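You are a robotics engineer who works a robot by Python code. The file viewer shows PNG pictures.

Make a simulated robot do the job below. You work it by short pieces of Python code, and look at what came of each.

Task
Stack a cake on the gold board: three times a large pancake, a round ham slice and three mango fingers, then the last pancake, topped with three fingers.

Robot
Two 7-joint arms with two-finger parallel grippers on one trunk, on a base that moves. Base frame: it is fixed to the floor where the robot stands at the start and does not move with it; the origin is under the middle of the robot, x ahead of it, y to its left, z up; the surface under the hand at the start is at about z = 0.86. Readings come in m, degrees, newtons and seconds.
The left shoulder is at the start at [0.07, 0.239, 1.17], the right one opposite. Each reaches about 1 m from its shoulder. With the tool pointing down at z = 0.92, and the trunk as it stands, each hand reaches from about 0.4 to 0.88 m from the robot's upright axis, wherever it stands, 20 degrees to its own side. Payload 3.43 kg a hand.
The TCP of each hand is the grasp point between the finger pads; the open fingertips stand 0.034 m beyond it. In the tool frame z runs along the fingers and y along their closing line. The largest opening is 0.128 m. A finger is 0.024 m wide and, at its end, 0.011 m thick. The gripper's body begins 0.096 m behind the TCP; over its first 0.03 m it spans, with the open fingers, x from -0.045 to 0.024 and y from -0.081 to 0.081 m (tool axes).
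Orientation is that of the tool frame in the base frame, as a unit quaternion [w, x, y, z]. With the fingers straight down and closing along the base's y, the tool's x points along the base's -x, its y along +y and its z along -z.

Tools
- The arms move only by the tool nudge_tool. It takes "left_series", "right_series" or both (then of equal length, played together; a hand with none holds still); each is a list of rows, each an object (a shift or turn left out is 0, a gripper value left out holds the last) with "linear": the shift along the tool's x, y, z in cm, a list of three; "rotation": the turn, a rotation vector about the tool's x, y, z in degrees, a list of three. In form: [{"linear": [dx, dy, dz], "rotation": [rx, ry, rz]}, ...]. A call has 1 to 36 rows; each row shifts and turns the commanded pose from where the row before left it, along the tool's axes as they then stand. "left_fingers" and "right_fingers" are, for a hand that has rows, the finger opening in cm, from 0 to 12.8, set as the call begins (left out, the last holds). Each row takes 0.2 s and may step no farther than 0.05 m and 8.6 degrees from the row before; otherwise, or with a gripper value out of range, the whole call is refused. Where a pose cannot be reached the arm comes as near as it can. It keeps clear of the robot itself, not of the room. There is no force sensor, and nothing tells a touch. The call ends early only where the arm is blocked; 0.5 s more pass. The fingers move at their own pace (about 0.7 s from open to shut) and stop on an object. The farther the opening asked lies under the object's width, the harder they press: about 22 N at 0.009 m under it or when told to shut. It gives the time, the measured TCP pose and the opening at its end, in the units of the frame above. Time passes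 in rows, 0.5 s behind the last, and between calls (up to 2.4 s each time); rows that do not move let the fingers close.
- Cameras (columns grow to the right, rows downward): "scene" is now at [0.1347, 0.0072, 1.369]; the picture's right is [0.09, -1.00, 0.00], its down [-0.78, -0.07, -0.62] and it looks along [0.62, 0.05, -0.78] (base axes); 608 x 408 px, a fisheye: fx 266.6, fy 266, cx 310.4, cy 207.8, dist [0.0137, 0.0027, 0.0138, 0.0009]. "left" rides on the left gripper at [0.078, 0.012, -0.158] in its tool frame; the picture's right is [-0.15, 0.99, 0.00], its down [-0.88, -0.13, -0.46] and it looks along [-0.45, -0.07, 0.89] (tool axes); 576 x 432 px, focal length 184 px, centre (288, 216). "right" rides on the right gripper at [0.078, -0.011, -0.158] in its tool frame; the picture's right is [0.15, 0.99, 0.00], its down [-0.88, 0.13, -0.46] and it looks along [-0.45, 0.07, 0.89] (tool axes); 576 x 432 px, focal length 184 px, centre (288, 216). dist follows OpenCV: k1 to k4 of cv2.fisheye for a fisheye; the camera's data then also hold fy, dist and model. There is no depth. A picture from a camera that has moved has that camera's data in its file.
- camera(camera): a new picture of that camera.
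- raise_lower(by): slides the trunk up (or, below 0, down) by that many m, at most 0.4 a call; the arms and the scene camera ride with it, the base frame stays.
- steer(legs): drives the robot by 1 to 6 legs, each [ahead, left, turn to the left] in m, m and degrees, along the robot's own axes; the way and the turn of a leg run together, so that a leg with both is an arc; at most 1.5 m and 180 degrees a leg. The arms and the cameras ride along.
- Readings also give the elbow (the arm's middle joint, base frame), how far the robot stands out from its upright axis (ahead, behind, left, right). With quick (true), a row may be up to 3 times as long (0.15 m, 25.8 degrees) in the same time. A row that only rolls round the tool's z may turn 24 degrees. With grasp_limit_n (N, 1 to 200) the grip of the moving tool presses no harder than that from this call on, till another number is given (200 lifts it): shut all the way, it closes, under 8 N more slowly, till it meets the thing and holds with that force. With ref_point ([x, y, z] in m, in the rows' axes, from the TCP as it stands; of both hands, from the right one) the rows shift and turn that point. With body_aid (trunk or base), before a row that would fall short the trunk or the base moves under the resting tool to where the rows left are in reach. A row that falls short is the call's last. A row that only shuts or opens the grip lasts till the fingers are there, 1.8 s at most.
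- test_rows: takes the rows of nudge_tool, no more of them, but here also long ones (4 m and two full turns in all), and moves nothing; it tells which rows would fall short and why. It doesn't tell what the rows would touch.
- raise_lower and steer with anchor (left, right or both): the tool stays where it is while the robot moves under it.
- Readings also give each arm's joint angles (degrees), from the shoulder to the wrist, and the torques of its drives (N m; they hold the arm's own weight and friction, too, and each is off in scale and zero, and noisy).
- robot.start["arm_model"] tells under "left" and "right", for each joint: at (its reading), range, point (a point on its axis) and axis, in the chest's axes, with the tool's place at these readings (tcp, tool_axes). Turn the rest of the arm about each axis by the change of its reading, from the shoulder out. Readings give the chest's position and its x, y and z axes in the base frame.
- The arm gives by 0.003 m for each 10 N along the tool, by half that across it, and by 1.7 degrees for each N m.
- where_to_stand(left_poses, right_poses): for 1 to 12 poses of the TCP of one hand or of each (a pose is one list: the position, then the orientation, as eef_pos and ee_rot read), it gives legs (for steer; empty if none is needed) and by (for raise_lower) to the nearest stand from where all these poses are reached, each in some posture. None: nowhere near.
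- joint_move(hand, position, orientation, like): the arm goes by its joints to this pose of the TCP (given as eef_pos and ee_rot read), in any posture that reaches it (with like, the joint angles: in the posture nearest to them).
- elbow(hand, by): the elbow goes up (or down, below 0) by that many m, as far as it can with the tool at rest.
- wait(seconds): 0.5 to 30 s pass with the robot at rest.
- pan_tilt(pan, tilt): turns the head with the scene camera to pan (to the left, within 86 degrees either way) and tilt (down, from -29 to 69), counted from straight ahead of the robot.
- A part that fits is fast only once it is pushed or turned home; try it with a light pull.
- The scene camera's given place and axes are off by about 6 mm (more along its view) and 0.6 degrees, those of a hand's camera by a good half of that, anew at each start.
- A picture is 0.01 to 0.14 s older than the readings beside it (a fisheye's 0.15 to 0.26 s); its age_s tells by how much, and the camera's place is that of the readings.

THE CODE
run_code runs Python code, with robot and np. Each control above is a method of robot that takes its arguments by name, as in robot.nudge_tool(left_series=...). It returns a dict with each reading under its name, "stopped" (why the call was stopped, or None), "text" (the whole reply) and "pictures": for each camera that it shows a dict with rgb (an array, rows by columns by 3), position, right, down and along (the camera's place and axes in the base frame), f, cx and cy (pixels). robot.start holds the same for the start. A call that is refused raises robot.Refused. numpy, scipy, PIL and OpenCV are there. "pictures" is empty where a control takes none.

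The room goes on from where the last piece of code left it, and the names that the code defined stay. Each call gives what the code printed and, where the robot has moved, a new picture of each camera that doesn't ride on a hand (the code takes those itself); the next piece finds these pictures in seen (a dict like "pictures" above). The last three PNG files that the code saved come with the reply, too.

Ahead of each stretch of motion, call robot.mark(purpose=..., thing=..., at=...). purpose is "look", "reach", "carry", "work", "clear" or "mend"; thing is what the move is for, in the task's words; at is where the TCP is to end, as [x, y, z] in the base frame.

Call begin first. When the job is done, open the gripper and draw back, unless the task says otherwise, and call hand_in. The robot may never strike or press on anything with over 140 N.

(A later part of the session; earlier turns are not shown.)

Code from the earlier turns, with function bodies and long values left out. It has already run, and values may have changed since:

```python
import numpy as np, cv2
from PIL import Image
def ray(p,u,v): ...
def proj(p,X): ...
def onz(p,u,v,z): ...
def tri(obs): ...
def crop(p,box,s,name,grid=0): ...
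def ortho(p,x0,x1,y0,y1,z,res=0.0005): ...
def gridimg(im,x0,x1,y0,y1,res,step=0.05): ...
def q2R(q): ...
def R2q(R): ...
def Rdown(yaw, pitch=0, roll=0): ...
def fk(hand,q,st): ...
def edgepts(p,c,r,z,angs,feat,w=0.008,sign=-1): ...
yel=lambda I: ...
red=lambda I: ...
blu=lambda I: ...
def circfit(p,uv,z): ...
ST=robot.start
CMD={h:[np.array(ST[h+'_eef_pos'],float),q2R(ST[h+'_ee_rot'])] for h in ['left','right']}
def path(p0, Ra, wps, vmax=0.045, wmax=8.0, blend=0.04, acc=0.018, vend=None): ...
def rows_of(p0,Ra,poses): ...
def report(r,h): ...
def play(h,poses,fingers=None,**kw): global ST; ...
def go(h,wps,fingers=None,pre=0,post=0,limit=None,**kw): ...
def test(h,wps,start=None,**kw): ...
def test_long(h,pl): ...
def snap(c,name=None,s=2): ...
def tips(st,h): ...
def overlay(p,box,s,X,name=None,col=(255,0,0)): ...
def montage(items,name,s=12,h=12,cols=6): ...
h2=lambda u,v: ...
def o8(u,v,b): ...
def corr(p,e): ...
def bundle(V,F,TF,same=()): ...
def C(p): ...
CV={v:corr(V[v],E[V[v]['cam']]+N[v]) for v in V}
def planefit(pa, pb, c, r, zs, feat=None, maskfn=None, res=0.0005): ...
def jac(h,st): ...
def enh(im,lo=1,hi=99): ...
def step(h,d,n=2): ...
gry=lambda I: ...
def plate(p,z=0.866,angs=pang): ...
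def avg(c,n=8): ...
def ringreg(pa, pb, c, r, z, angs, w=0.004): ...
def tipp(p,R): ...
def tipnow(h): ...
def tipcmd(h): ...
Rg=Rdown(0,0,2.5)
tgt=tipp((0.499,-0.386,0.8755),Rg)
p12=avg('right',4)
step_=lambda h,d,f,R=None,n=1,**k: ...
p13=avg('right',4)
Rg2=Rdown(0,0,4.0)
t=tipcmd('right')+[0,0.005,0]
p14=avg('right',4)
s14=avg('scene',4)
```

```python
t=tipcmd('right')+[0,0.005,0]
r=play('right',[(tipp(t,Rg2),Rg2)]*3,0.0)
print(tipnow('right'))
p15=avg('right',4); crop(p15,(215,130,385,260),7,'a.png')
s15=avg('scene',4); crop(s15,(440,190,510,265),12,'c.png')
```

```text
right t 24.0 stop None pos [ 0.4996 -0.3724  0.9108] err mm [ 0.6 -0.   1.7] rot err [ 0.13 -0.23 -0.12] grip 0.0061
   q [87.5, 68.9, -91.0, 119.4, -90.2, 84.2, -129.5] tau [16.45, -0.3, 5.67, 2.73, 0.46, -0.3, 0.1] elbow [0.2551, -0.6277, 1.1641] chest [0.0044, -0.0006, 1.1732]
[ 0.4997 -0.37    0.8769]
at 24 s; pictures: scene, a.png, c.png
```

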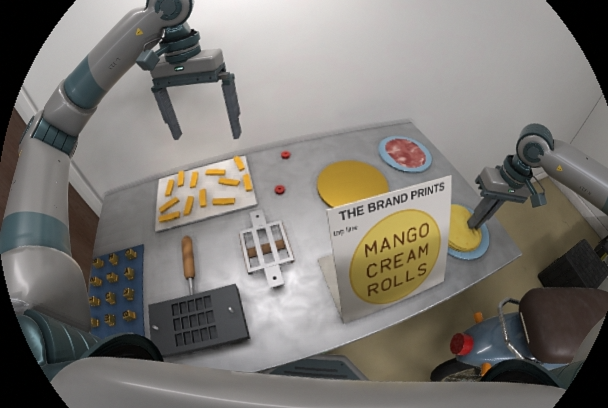

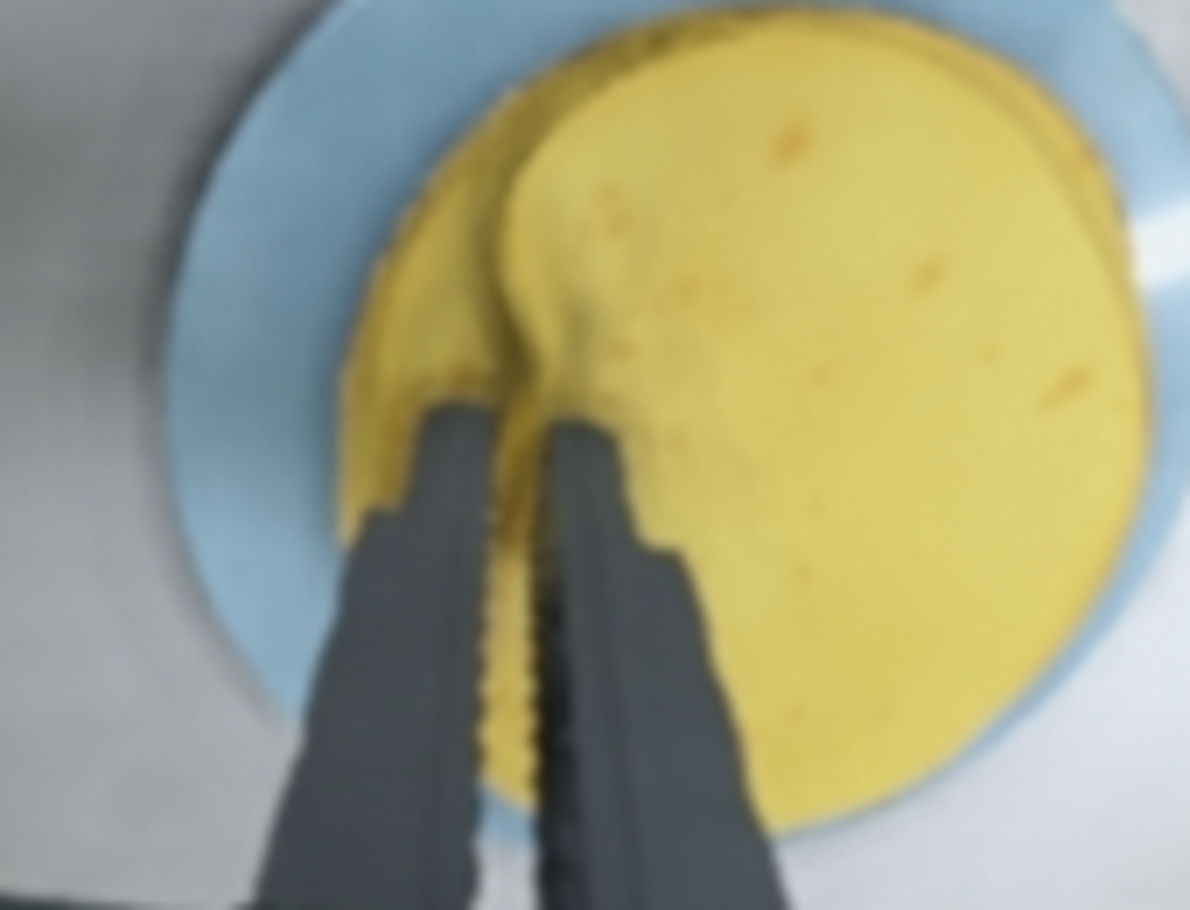

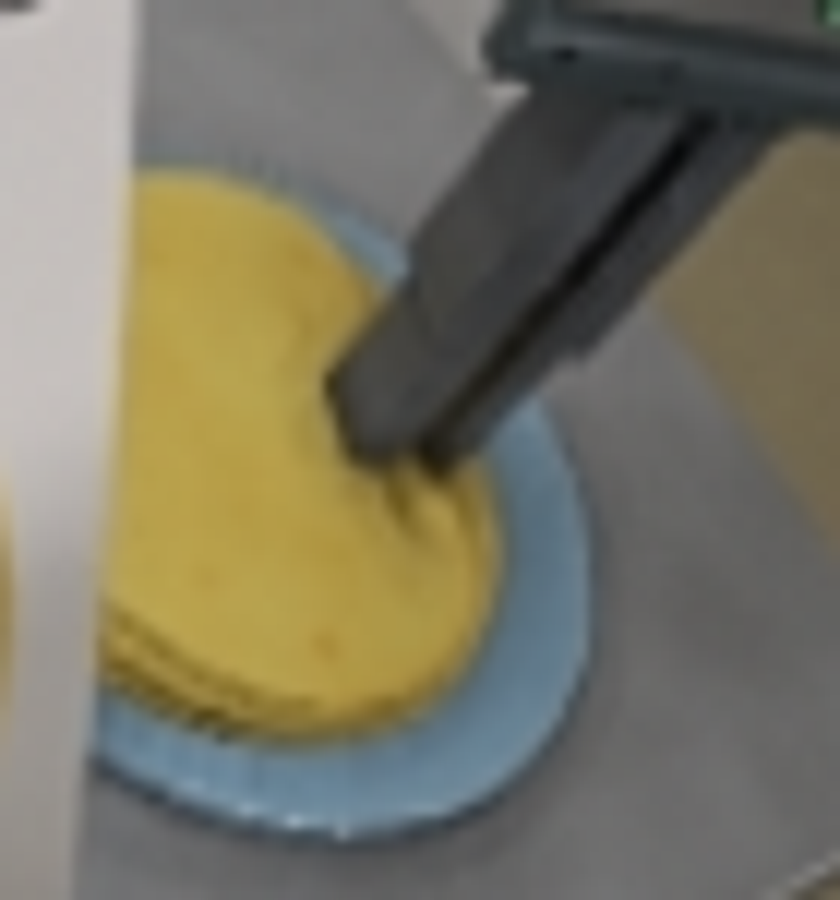

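```python
robot.mark(purpose='carry',thing='large pancake',at=[0.612,-0.10,0.90])
t=tipcmd('right')+[0,0.008,0.04]
r=go('right',[(tipp(t,Rdown(0)),Rdown(0))],pre=1,acc=0.004,vmax=0.012)
print(tipnow('right'))
p16=avg('right',4); crop(p16,(215,130,385,260),7,'a.png')
s16=avg('scene',4); crop(s16,(440,190,510,265),12,'c.png')
```

```text
right t 25.9 stop None pos [ 0.4988 -0.3615  0.9482] err mm [-0.2  0.5 -1. ] rot err [ 0.   -0.11 -0.11] grip 0.006
   q [91.4, 66.1, -89.2, 121.0, -88.6, 91.3, -125.0] tau [19.93, -0.84, 6.14, 1.96, 0.25, -0.04, 0.1] elbow [0.2732, -0.618, 1.1792] chest [0.0047, -0.0007, 1.1731]
[ 0.4989 -0.3615  0.9142]
at 26 s; pictures: scene, a.png, c.png
```

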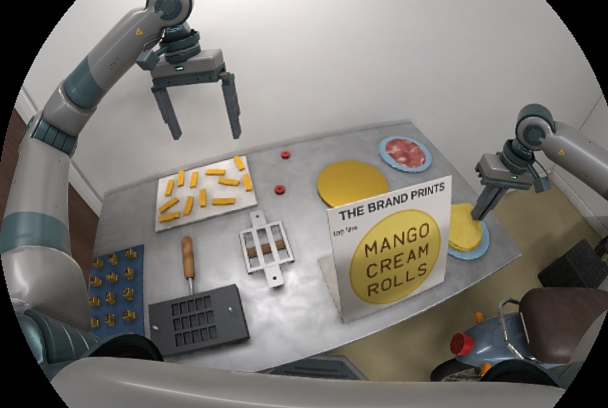

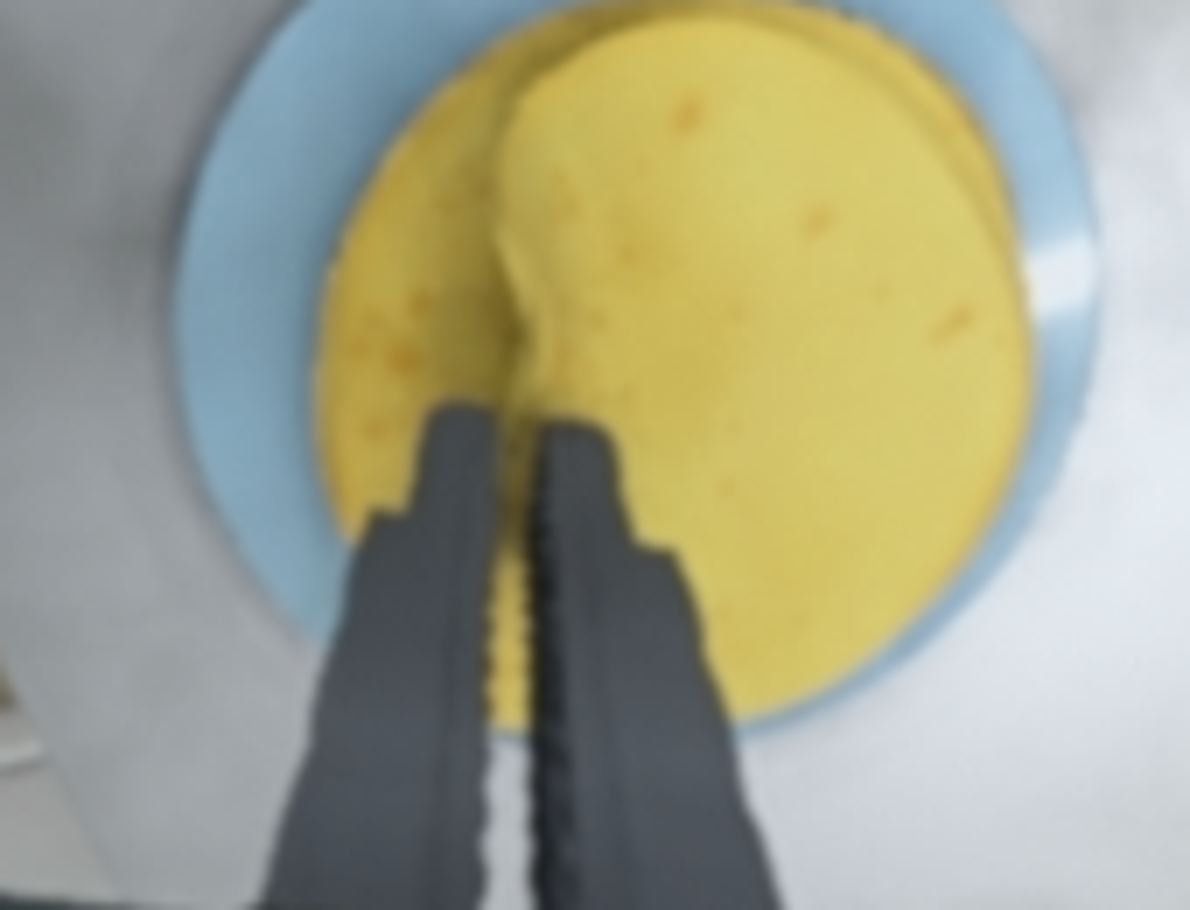

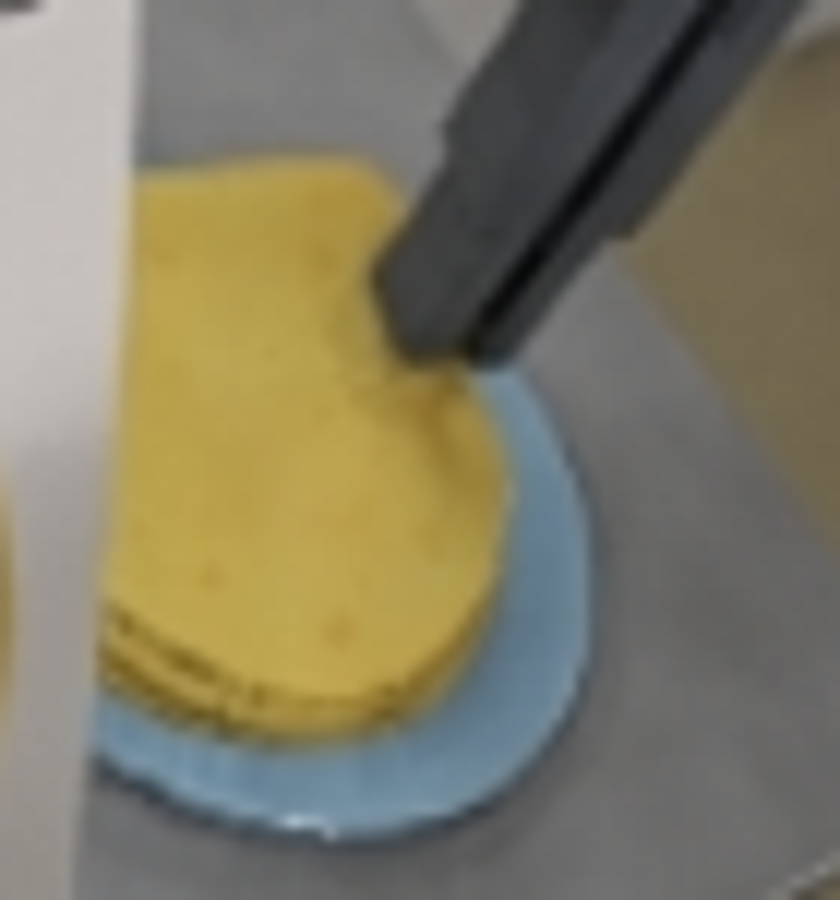

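```python
uvR=edgepts(CV['R'],(0.613,-0.060),0.096,0.867,range(-180,40,10),yel)
uvS=edgepts(CV['S'],(0.613,-0.062),0.096,0.867,range(-80,120,10),yel)
uvL=edgepts(CV['L'],(0.613,-0.06),0.096,0.867,range(-260,-20,10),yel)
for z in [0.86,0.865,0.87]:
    print(z,circfit(CV['R'],uvR,z),circfit(CV['S'],uvS,z),circfit(CV['L'],uvL,z))
Rd=Rdown(0)
robot.mark(purpose='carry',thing='large pancake',at=[0.615,-0.03,1.05])
wp=[(tipp((0.499,-0.335,0.97),Rd),Rd,0.03),(tipp((0.505,-0.325,1.025),Rd),Rd,0.03),(tipp((0.615,-0.28,1.03),Rd),Rd,0.07),(tipp((0.615,-0.03,1.02),Rd),Rd)]
test('right',wp,vmax=0.03,acc=0.008)
r=go('right',wp,vmax=0.03,acc=0.008)
p17=snap('right','a.png'); s17=snap('scene'); crop(s17,(280,80,420,220),7,'b.png'); l17=snap('left'); crop(l17,(40,140,240,290),6,'c.png')
```

```text
0.86 (array([ 0.619 , -0.0573,  0.0976]), np.float64(0.00029053470907338324)) (array([ 0.6252, -0.0616,  0.097 ]), np.float64(0.0003563047923483328)) (array([ 0.6196, -0.0701,  0.0986]), np.float64(0.0004043333229665321))
0.865 (array([ 0.6168, -0.0587,  0.0966]), np.float64(0.00028734647121623244)) (array([ 0.6203, -0.0609,  0.096 ]), np.float64(0.0003528338322294438)) (array([ 0.6177, -0.0659,  0.0974]), np.float64(0.000399348176610403))
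0.87 (array([ 0.6146, -0.0601,  0.0955]), np.float64(0.0002841582750684995)) (array([ 0.6155, -0.0603,  0.0951]), np.float64(0.00034936289527139096)) (array([ 0.6159, -0.0616,  0.0961]), np.float64(0.00039436321737381036))
18 every row is in reach
right t 30.6 stop None pos [ 0.6153 -0.0301  1.055 ] err mm [ 0.3 -0.1  1. ] rot err [-0.11 -0.11 -0.11] grip 0.0059
   q [101.3, 17.8, -87.5, 89.8, -79.6, 95.8, -107.1] tau [29.85, 0.64, 6.24, 1.28, 0.18, -0.15, 0.04] elbow [0.48, -0.3401, 1.2523] chest [0.0051, 0.001, 1.1698]
at 32 s; pictures: scene, a.png, b.png, c.png
```

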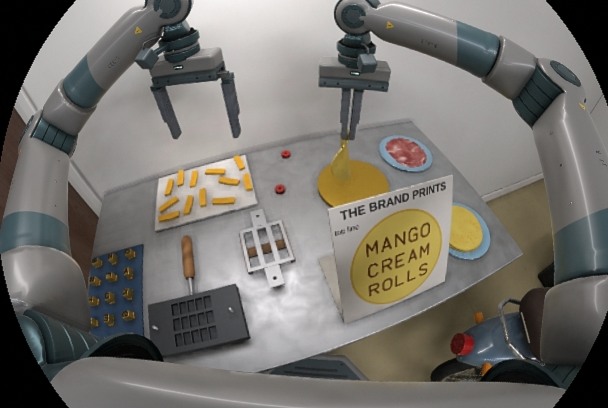

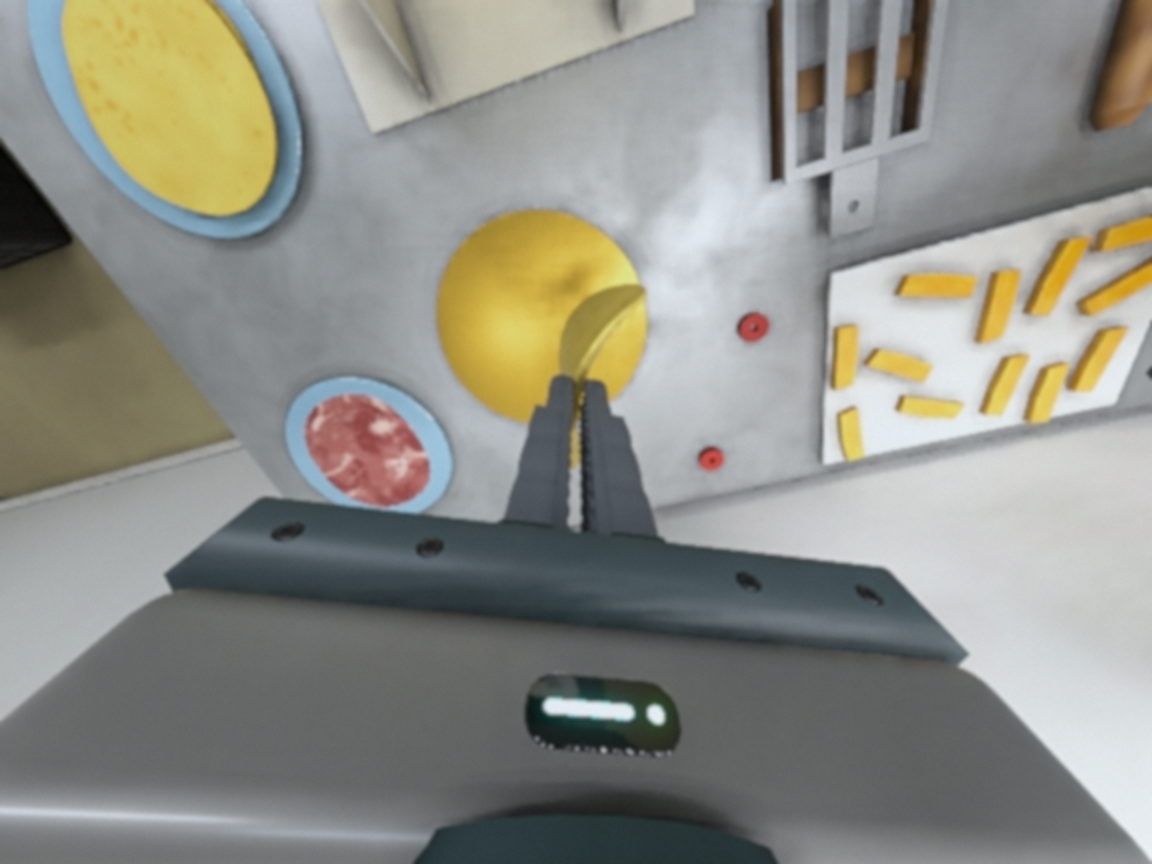

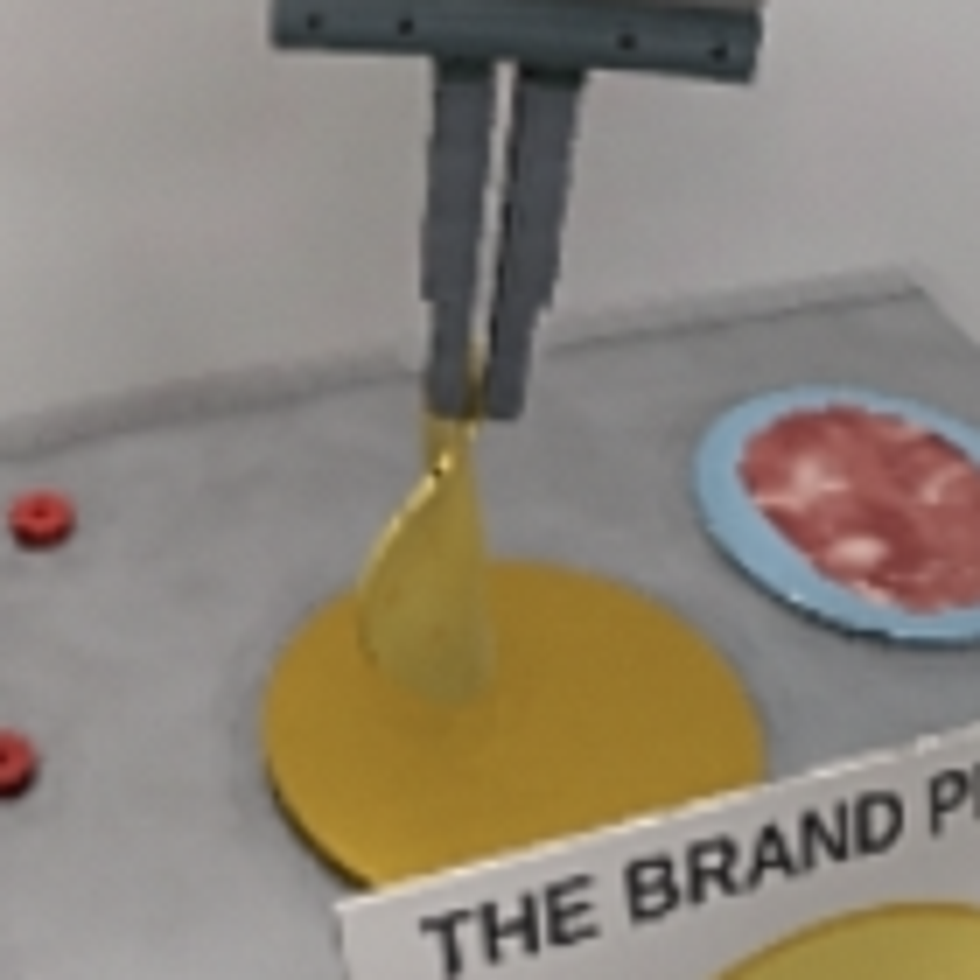

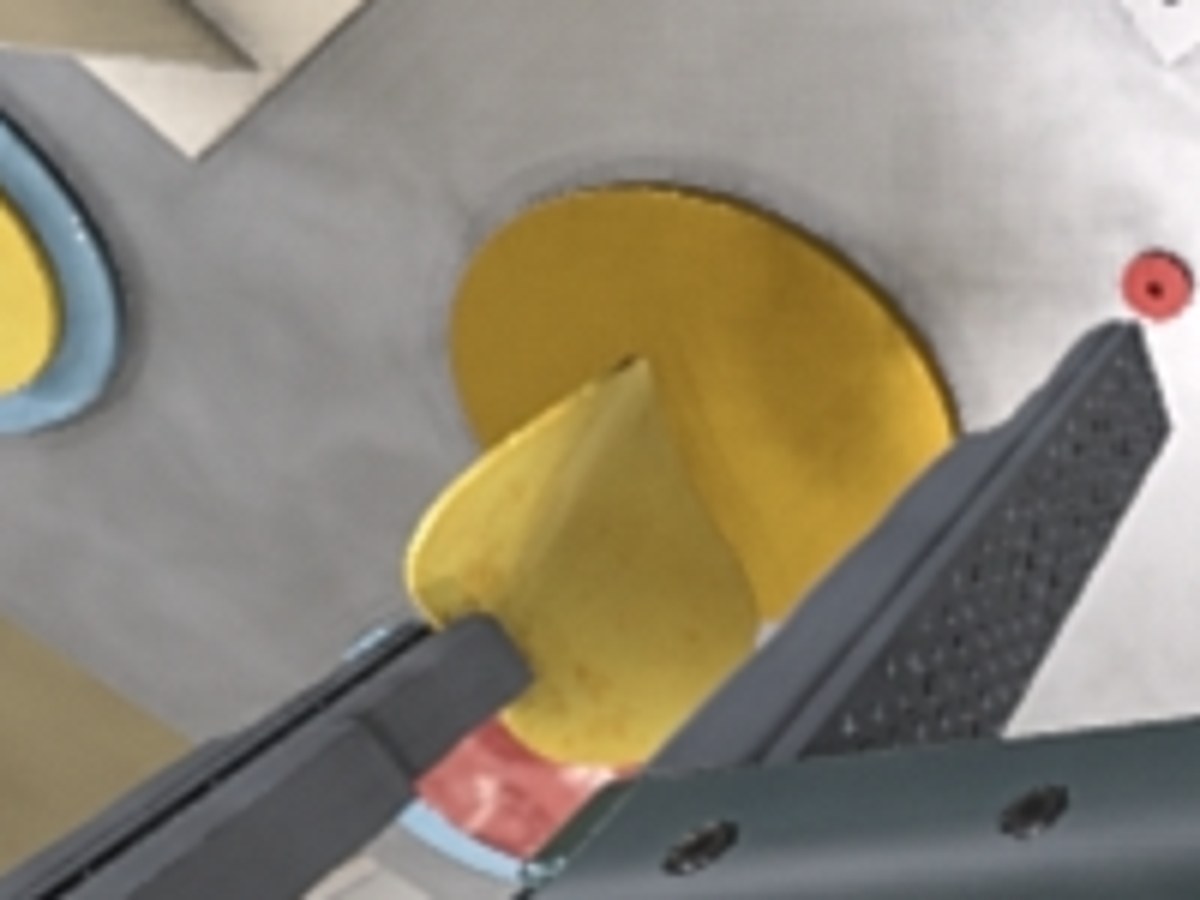

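```python
def onx(p,u,v,x):
    d=ray(p,u,v); return p['position']+d*(x-p['position'][0])/d[0]
def ony(p,u,v,y):
    d=ray(p,u,v); return p['position']+d*(y-p['position'][1])/d[1]
print(onx(C(s17),344.5,180.5,0.615),onx(C(s17),344.5,180.5,0.60),ony(C(l17),40+755/6,140+610/6,-0.03))
def vplane(p,x0,x1,z0,z1,y,res=0.0004):
    xs=np.arange(x0,x1,res); zs=np.arange(z1,z0,-res); ZZ,XX=np.meshgrid(zs,xs,indexing='ij')
    uv=proj(p,np.c_[XX.ravel(),np.full(XX.size,y),ZZ.ravel()]).reshape(len(zs),len(xs),2).astype(np.float32)
    im=cv2.remap(p['rgb'],uv[...,0],uv[...,1],cv2.INTER_CUBIC)
    for z in np.arange(np.ceil(z0/0.02)*0.02,z1,0.02):
        r_=int((z1-z)/res);cv2.line(im,(0,r_),(im.shape[1],r_),(0,255,0),1);cv2.putText(im,f'{z:.2f}',(2,r_-2),0,0.4,(255,0,0),1)
    for x in np.arange(np.ceil(x0/0.02)*0.02,x1,0.02):
        c_=int((x-x0)/res);cv2.line(im,(c_,0),(c_,im.shape[0]),(0,255,0),1);cv2.putText(im,f'{x:.2f}',(c_+2,12),0,0.4,(255,0,0),1)
    return im
Image.fromarray(vplane(C(l17),0.5,0.73,0.85,1.06,-0.027,0.0003)).save('a.png')
Image.fromarray(gridimg(ortho(C(p17),0.40,0.9,-0.45,0.1,0.868,0.0005),0.40,0.9,-0.45,0.1,0.0005,0.05)).save('b.png')
```

```text
[ 0.615  -0.0354  0.8801] [ 0.6    -0.034   0.8954] [ 0.6689 -0.03    0.9277]
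at 32 s; pictures: a.png, b.png
```

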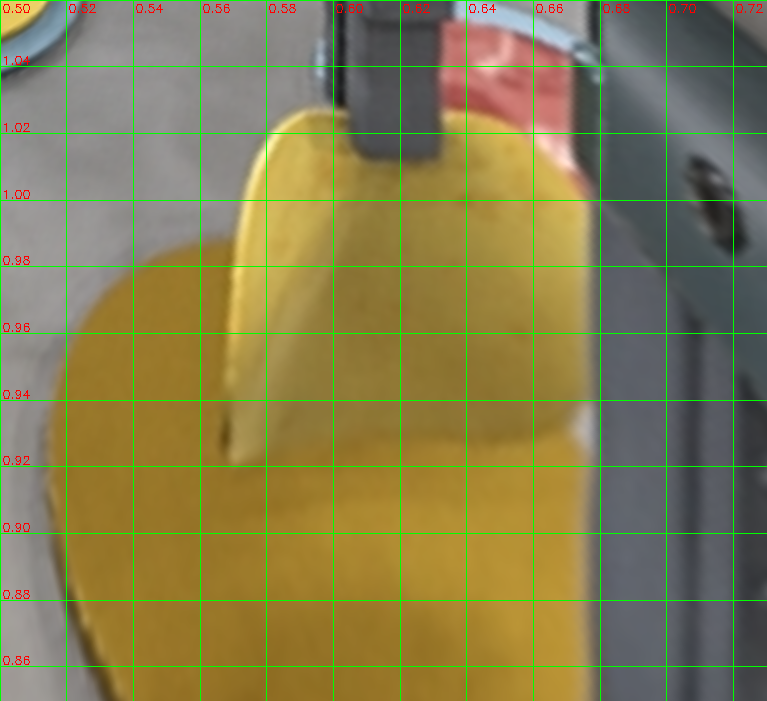

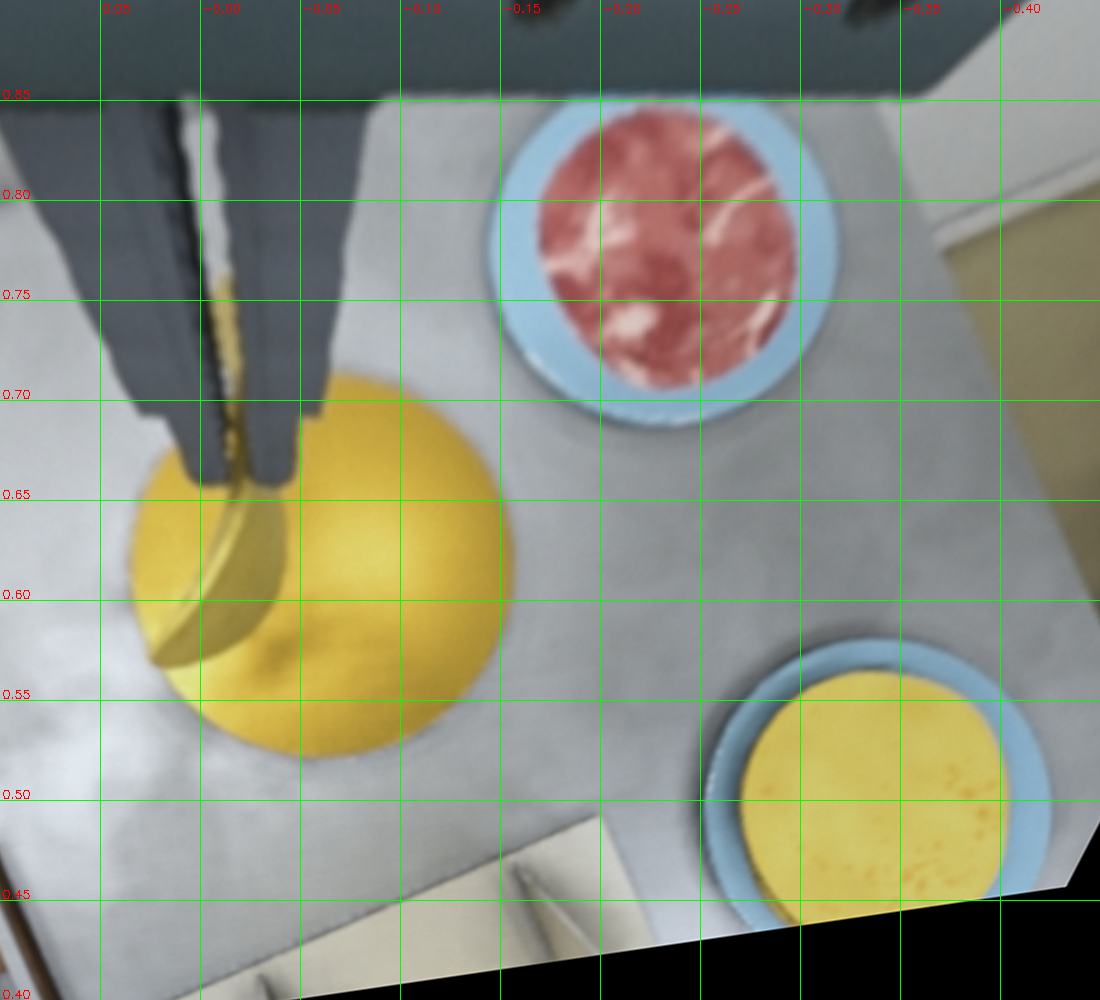

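```python
def T(x,y,z,R,b=None):
    return (tipp((x,y,z),R),R) if b is None else (tipp((x,y,z),R),R,b)
wp=[T(0.615,0.042,0.997,Rd,0.02),T(0.615,0.018,0.972,Rdown(0,0,2),0.02),T(0.615,-0.045,0.922,Rdown(0,0,10))]
r=go('right',wp,vmax=0.016,acc=0.007)
p18=snap('right'); crop(p18,(195,110,395,270),6,'a.png'); s18=snap('scene'); crop(s18,(290,110,410,220),8,'b.png'); l18=snap('left'); crop(l18,(80,140,240,290),6,'c.png')
```

```text
right t 34.6 stop None pos [ 0.6151 -0.0492  0.956 ] err mm [0.1 1.7 0.5] rot err [-0.36  0.13 -0.22] grip 0.0059
   q [90.9, 25.9, -88.3, 96.8, -85.9, 82.8, -109.1] tau [29.69, -0.58, 7.74, 2.14, 0.21, -0.34, 0.09] elbow [0.4711, -0.3961, 1.1819] chest [0.0061, 0.001, 1.1717]
at 35 s; pictures: scene, a.png, b.png, c.png
```

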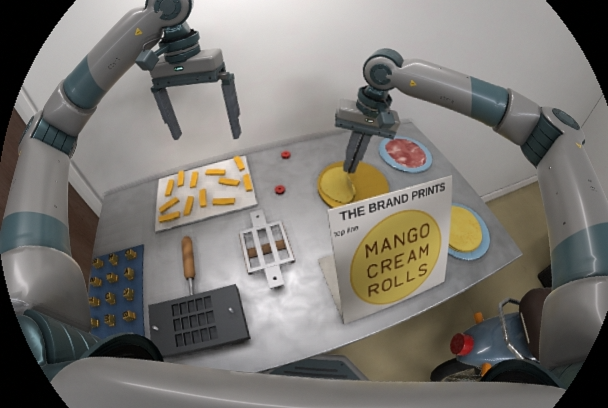

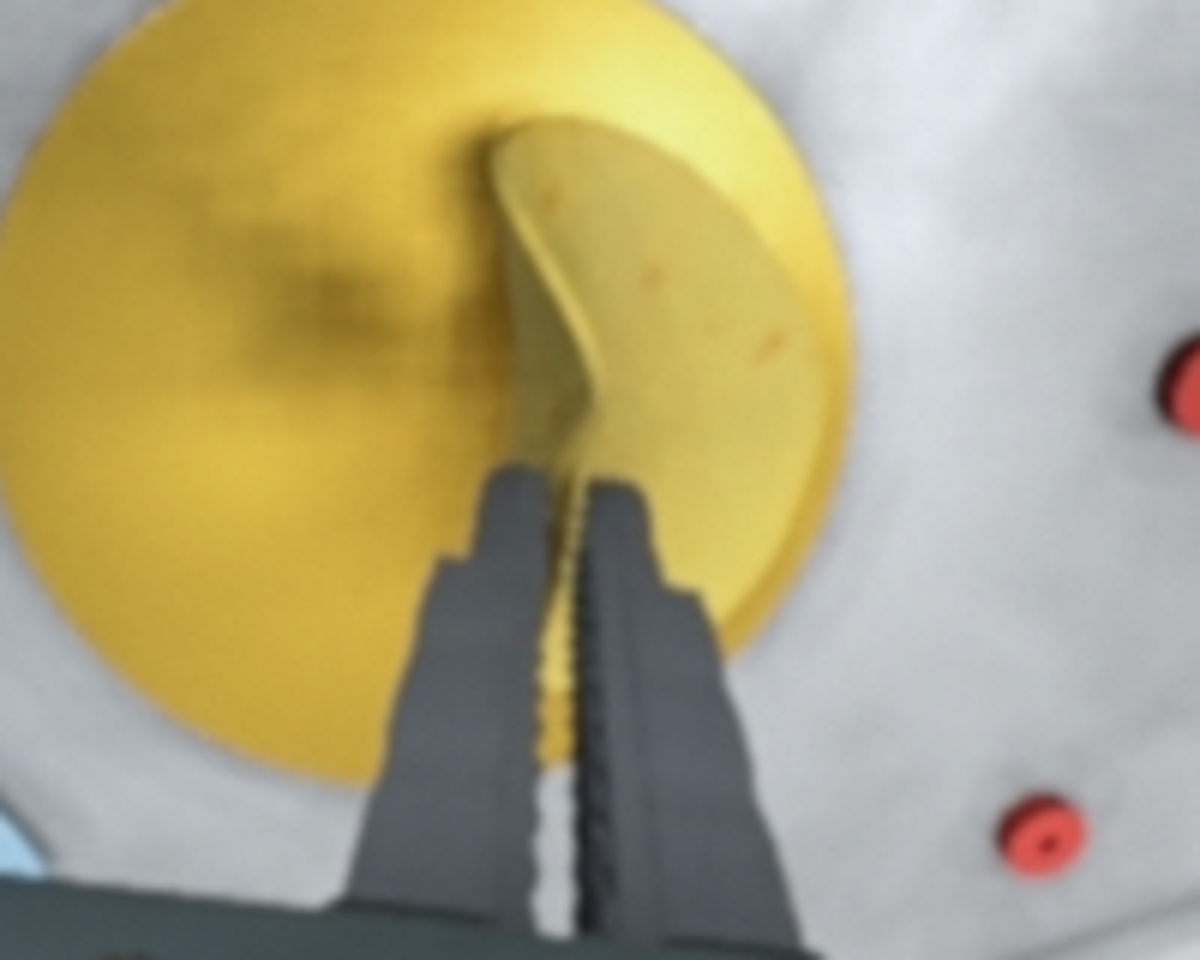

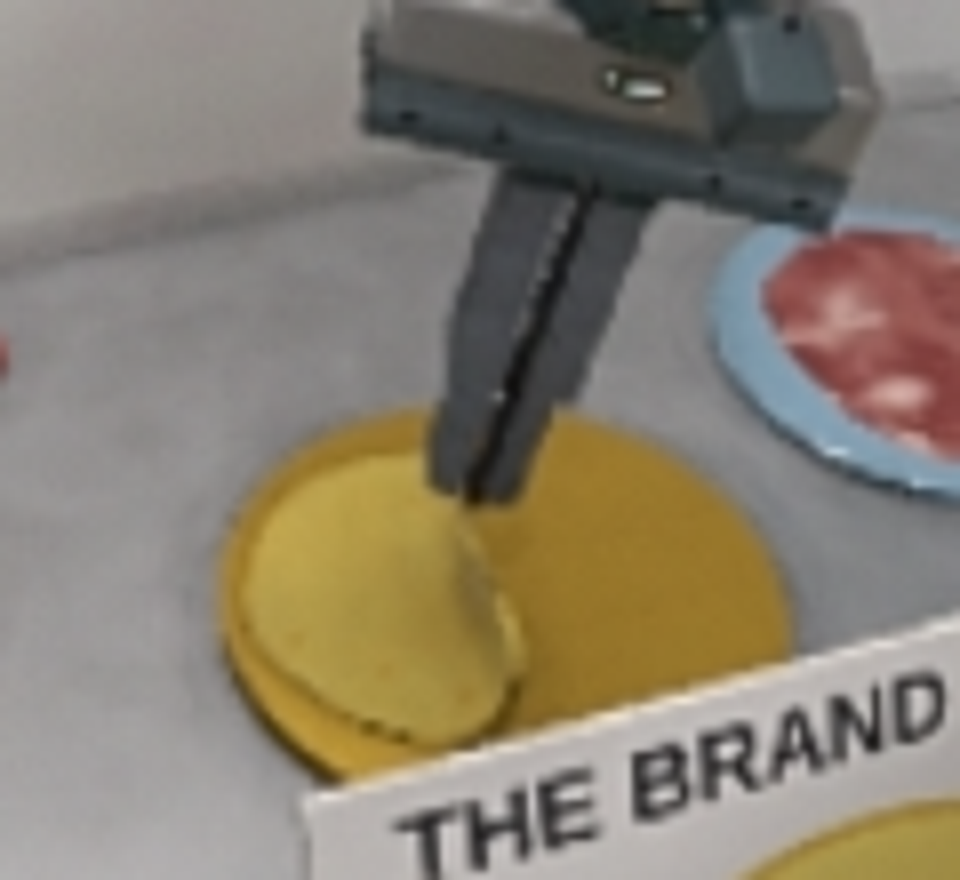

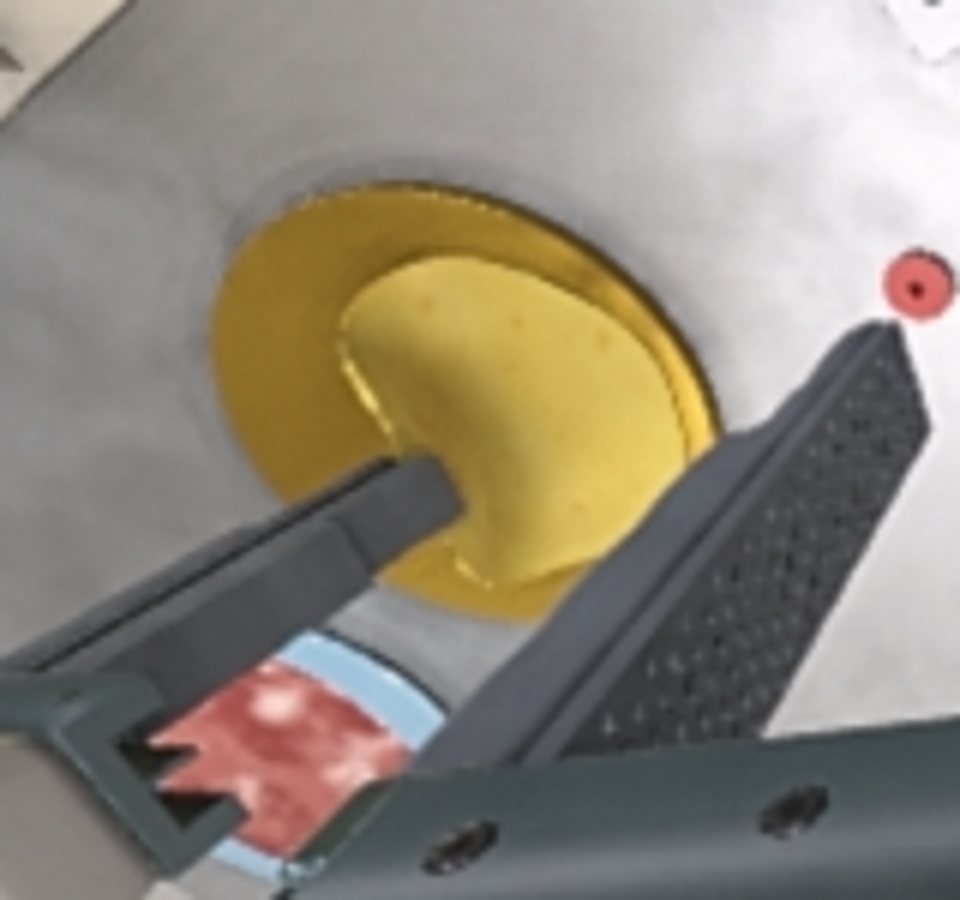

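```python
GB=np.array([0.616,-0.0605])
def board_view(ps,z,name,r=0.115,res=0.0005,rad=(0.0685,)):
    ims=[]
    for p in ps:
        im=ortho(C(p),GB[0]-r,GB[0]+r,GB[1]-r,GB[1]+r,z,res)
        c=(int(r/res),int(r/res)); im=im.copy()
        for q in rad: cv2.circle(im,c,int(q/res),(0,0,255),1)
        cv2.drawMarker(im,c,(0,0,255),cv2.MARKER_CROSS,12,1)
        for k in range(-10,11):
            cv2.line(im,(c[0]+int(k*0.01/res),0),(c[0]+int(k*0.01/res),6 if k%5 else 14),(255,0,0),1)
            cv2.line(im,(0,c[1]+int(k*0.01/res)),(6 if k%5 else 14,c[1]+int(k*0.01/res)),(255,0,0),1)
        ims.append(im)
    Image.fromarray(np.hstack(ims)).save(name)
board_view([p18,s18,l18],0.872,'a.png')
R20=Rdown(0,0,18)
wp=[T(0.615,-0.085,0.895,Rdown(0,0,15),0.02),T(0.615,-0.108,0.882,R20)]
r=go('right',wp,vmax=0.014,acc=0.007,vend=0.004)
p19=snap('right'); s19=snap('scene'); l19=snap('left'); board_view([p19,s19,l19],0.872,'b.png');crop(p19,(195,110,395,270),6,'c.png')
```

```text
right t 37.0 stop None pos [ 0.6147 -0.1186  0.9149] err mm [-0.3 -0.1  0.6] rot err [-0.05  0.04 -0.23] grip 0.0056
   q [84.0, 37.8, -85.9, 100.8, -86.2, 75.2, -118.1] tau [27.81, 0.57, 6.79, 2.64, 0.45, -0.46, 0.16] elbow [0.4273, -0.4776, 1.136] chest [0.0059, 0.0009, 1.1717]
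at 37 s; pictures: scene, a.png, b.png, c.png
```

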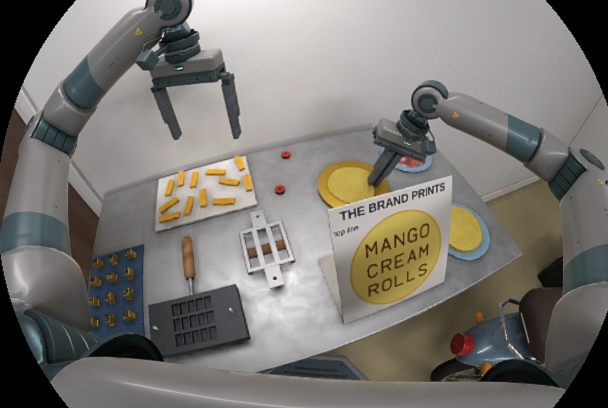

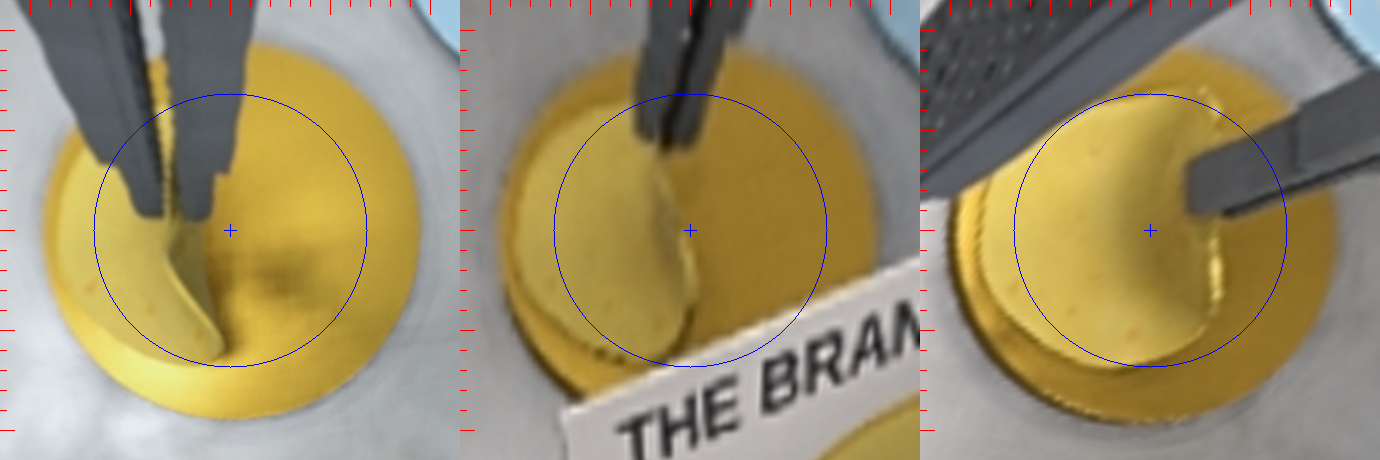

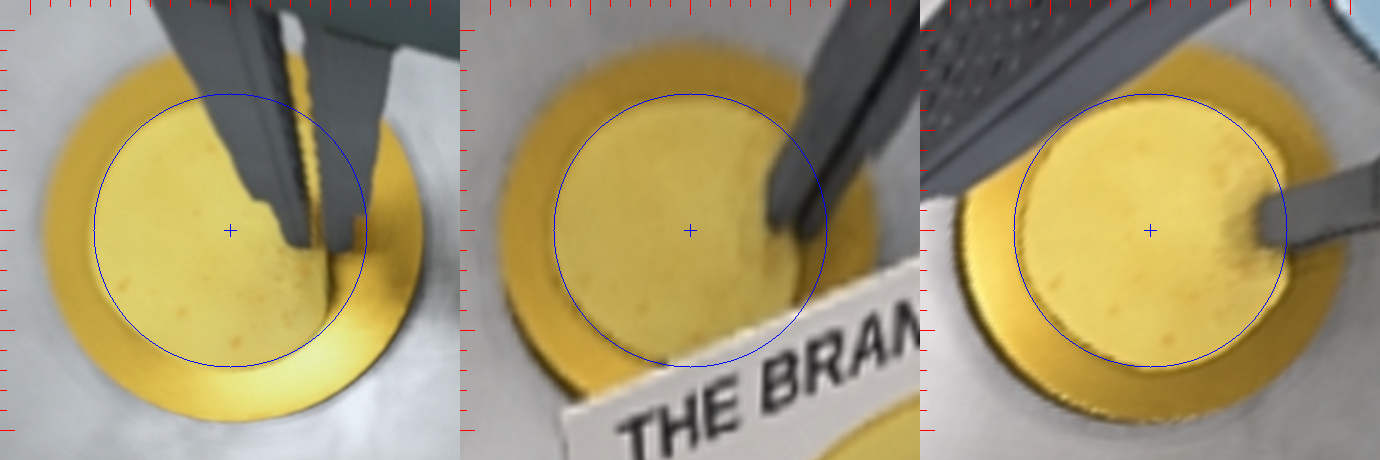

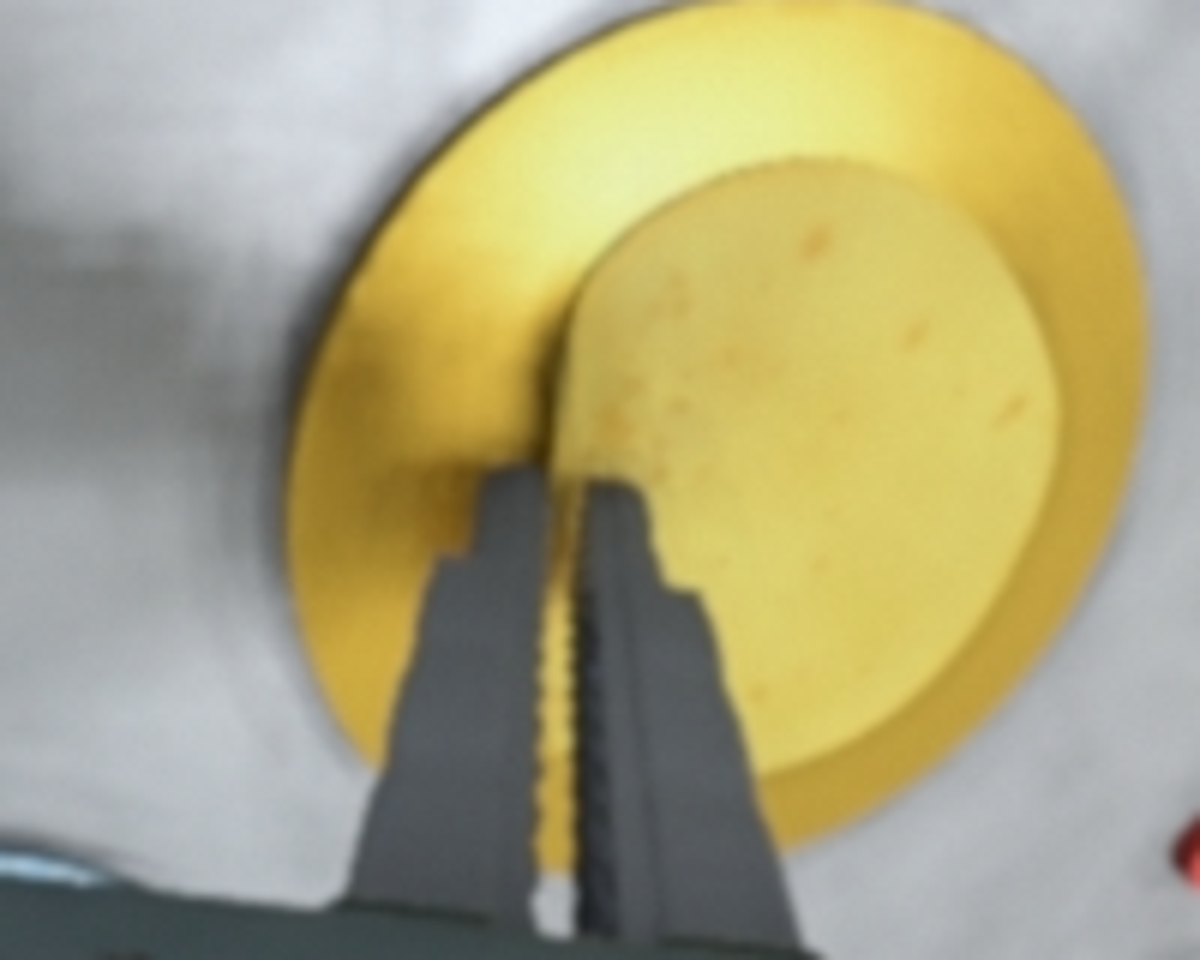

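```python
robot.mark(purpose='clear',thing='large pancake',at=[0.62,-0.135,0.95])
r=go('right',[T(0.617,-0.122,0.912,Rdown(0,0,14))],fingers=3.2,pre=2,vmax=0.02,acc=0.008)
p20=snap('right'); s20=snap('scene'); l20=snap('left'); board_view([p20,s20,l20],0.872,'a.png')
```

```text
right t 39.1 stop None pos [ 0.6165 -0.1294  0.9447] err mm [-0.5  0.8 -0.3] rot err [ 0.01 -0.21 -0.14] grip 0.0317
   q [87.7, 37.3, -86.0, 100.7, -85.3, 80.2, -117.0] tau [28.33, 0.15, 6.85, 2.35, 0.3, -0.25, 0.19] elbow [0.4266, -0.4762, 1.1584] chest [0.0059, 0.0008, 1.1717]
at 39 s; pictures: scene, a.png
```

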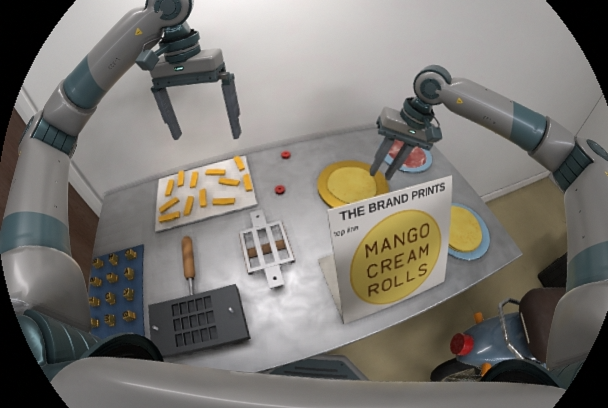

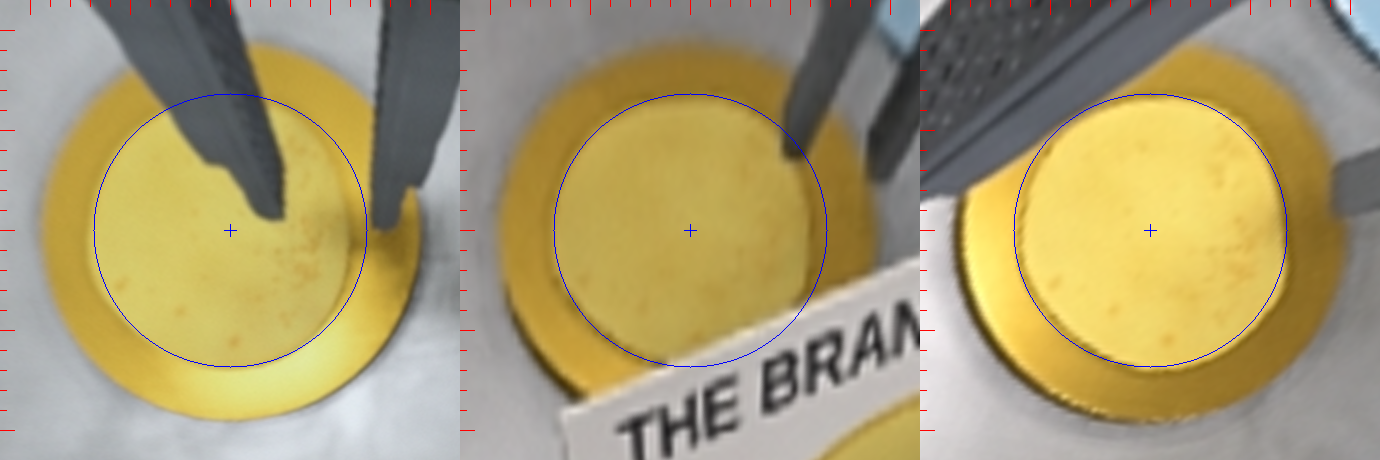

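```python
pa=avg('right',6); crop(pa,(235,125,385,250),8,'a.png')
la=avg('left',6); crop(la,(105,165,215,255),10,'b.png')
Image.fromarray(np.hstack([gridimg(ortho(C(p),0.68,0.87,-0.33,-0.14,0.87,0.0003),0.68,0.87,-0.33,-0.14,0.0003,0.05) for p in (p17,s17)])).save('c.png')
```

```text
at 39 s; pictures: a.png, b.png, c.png
```

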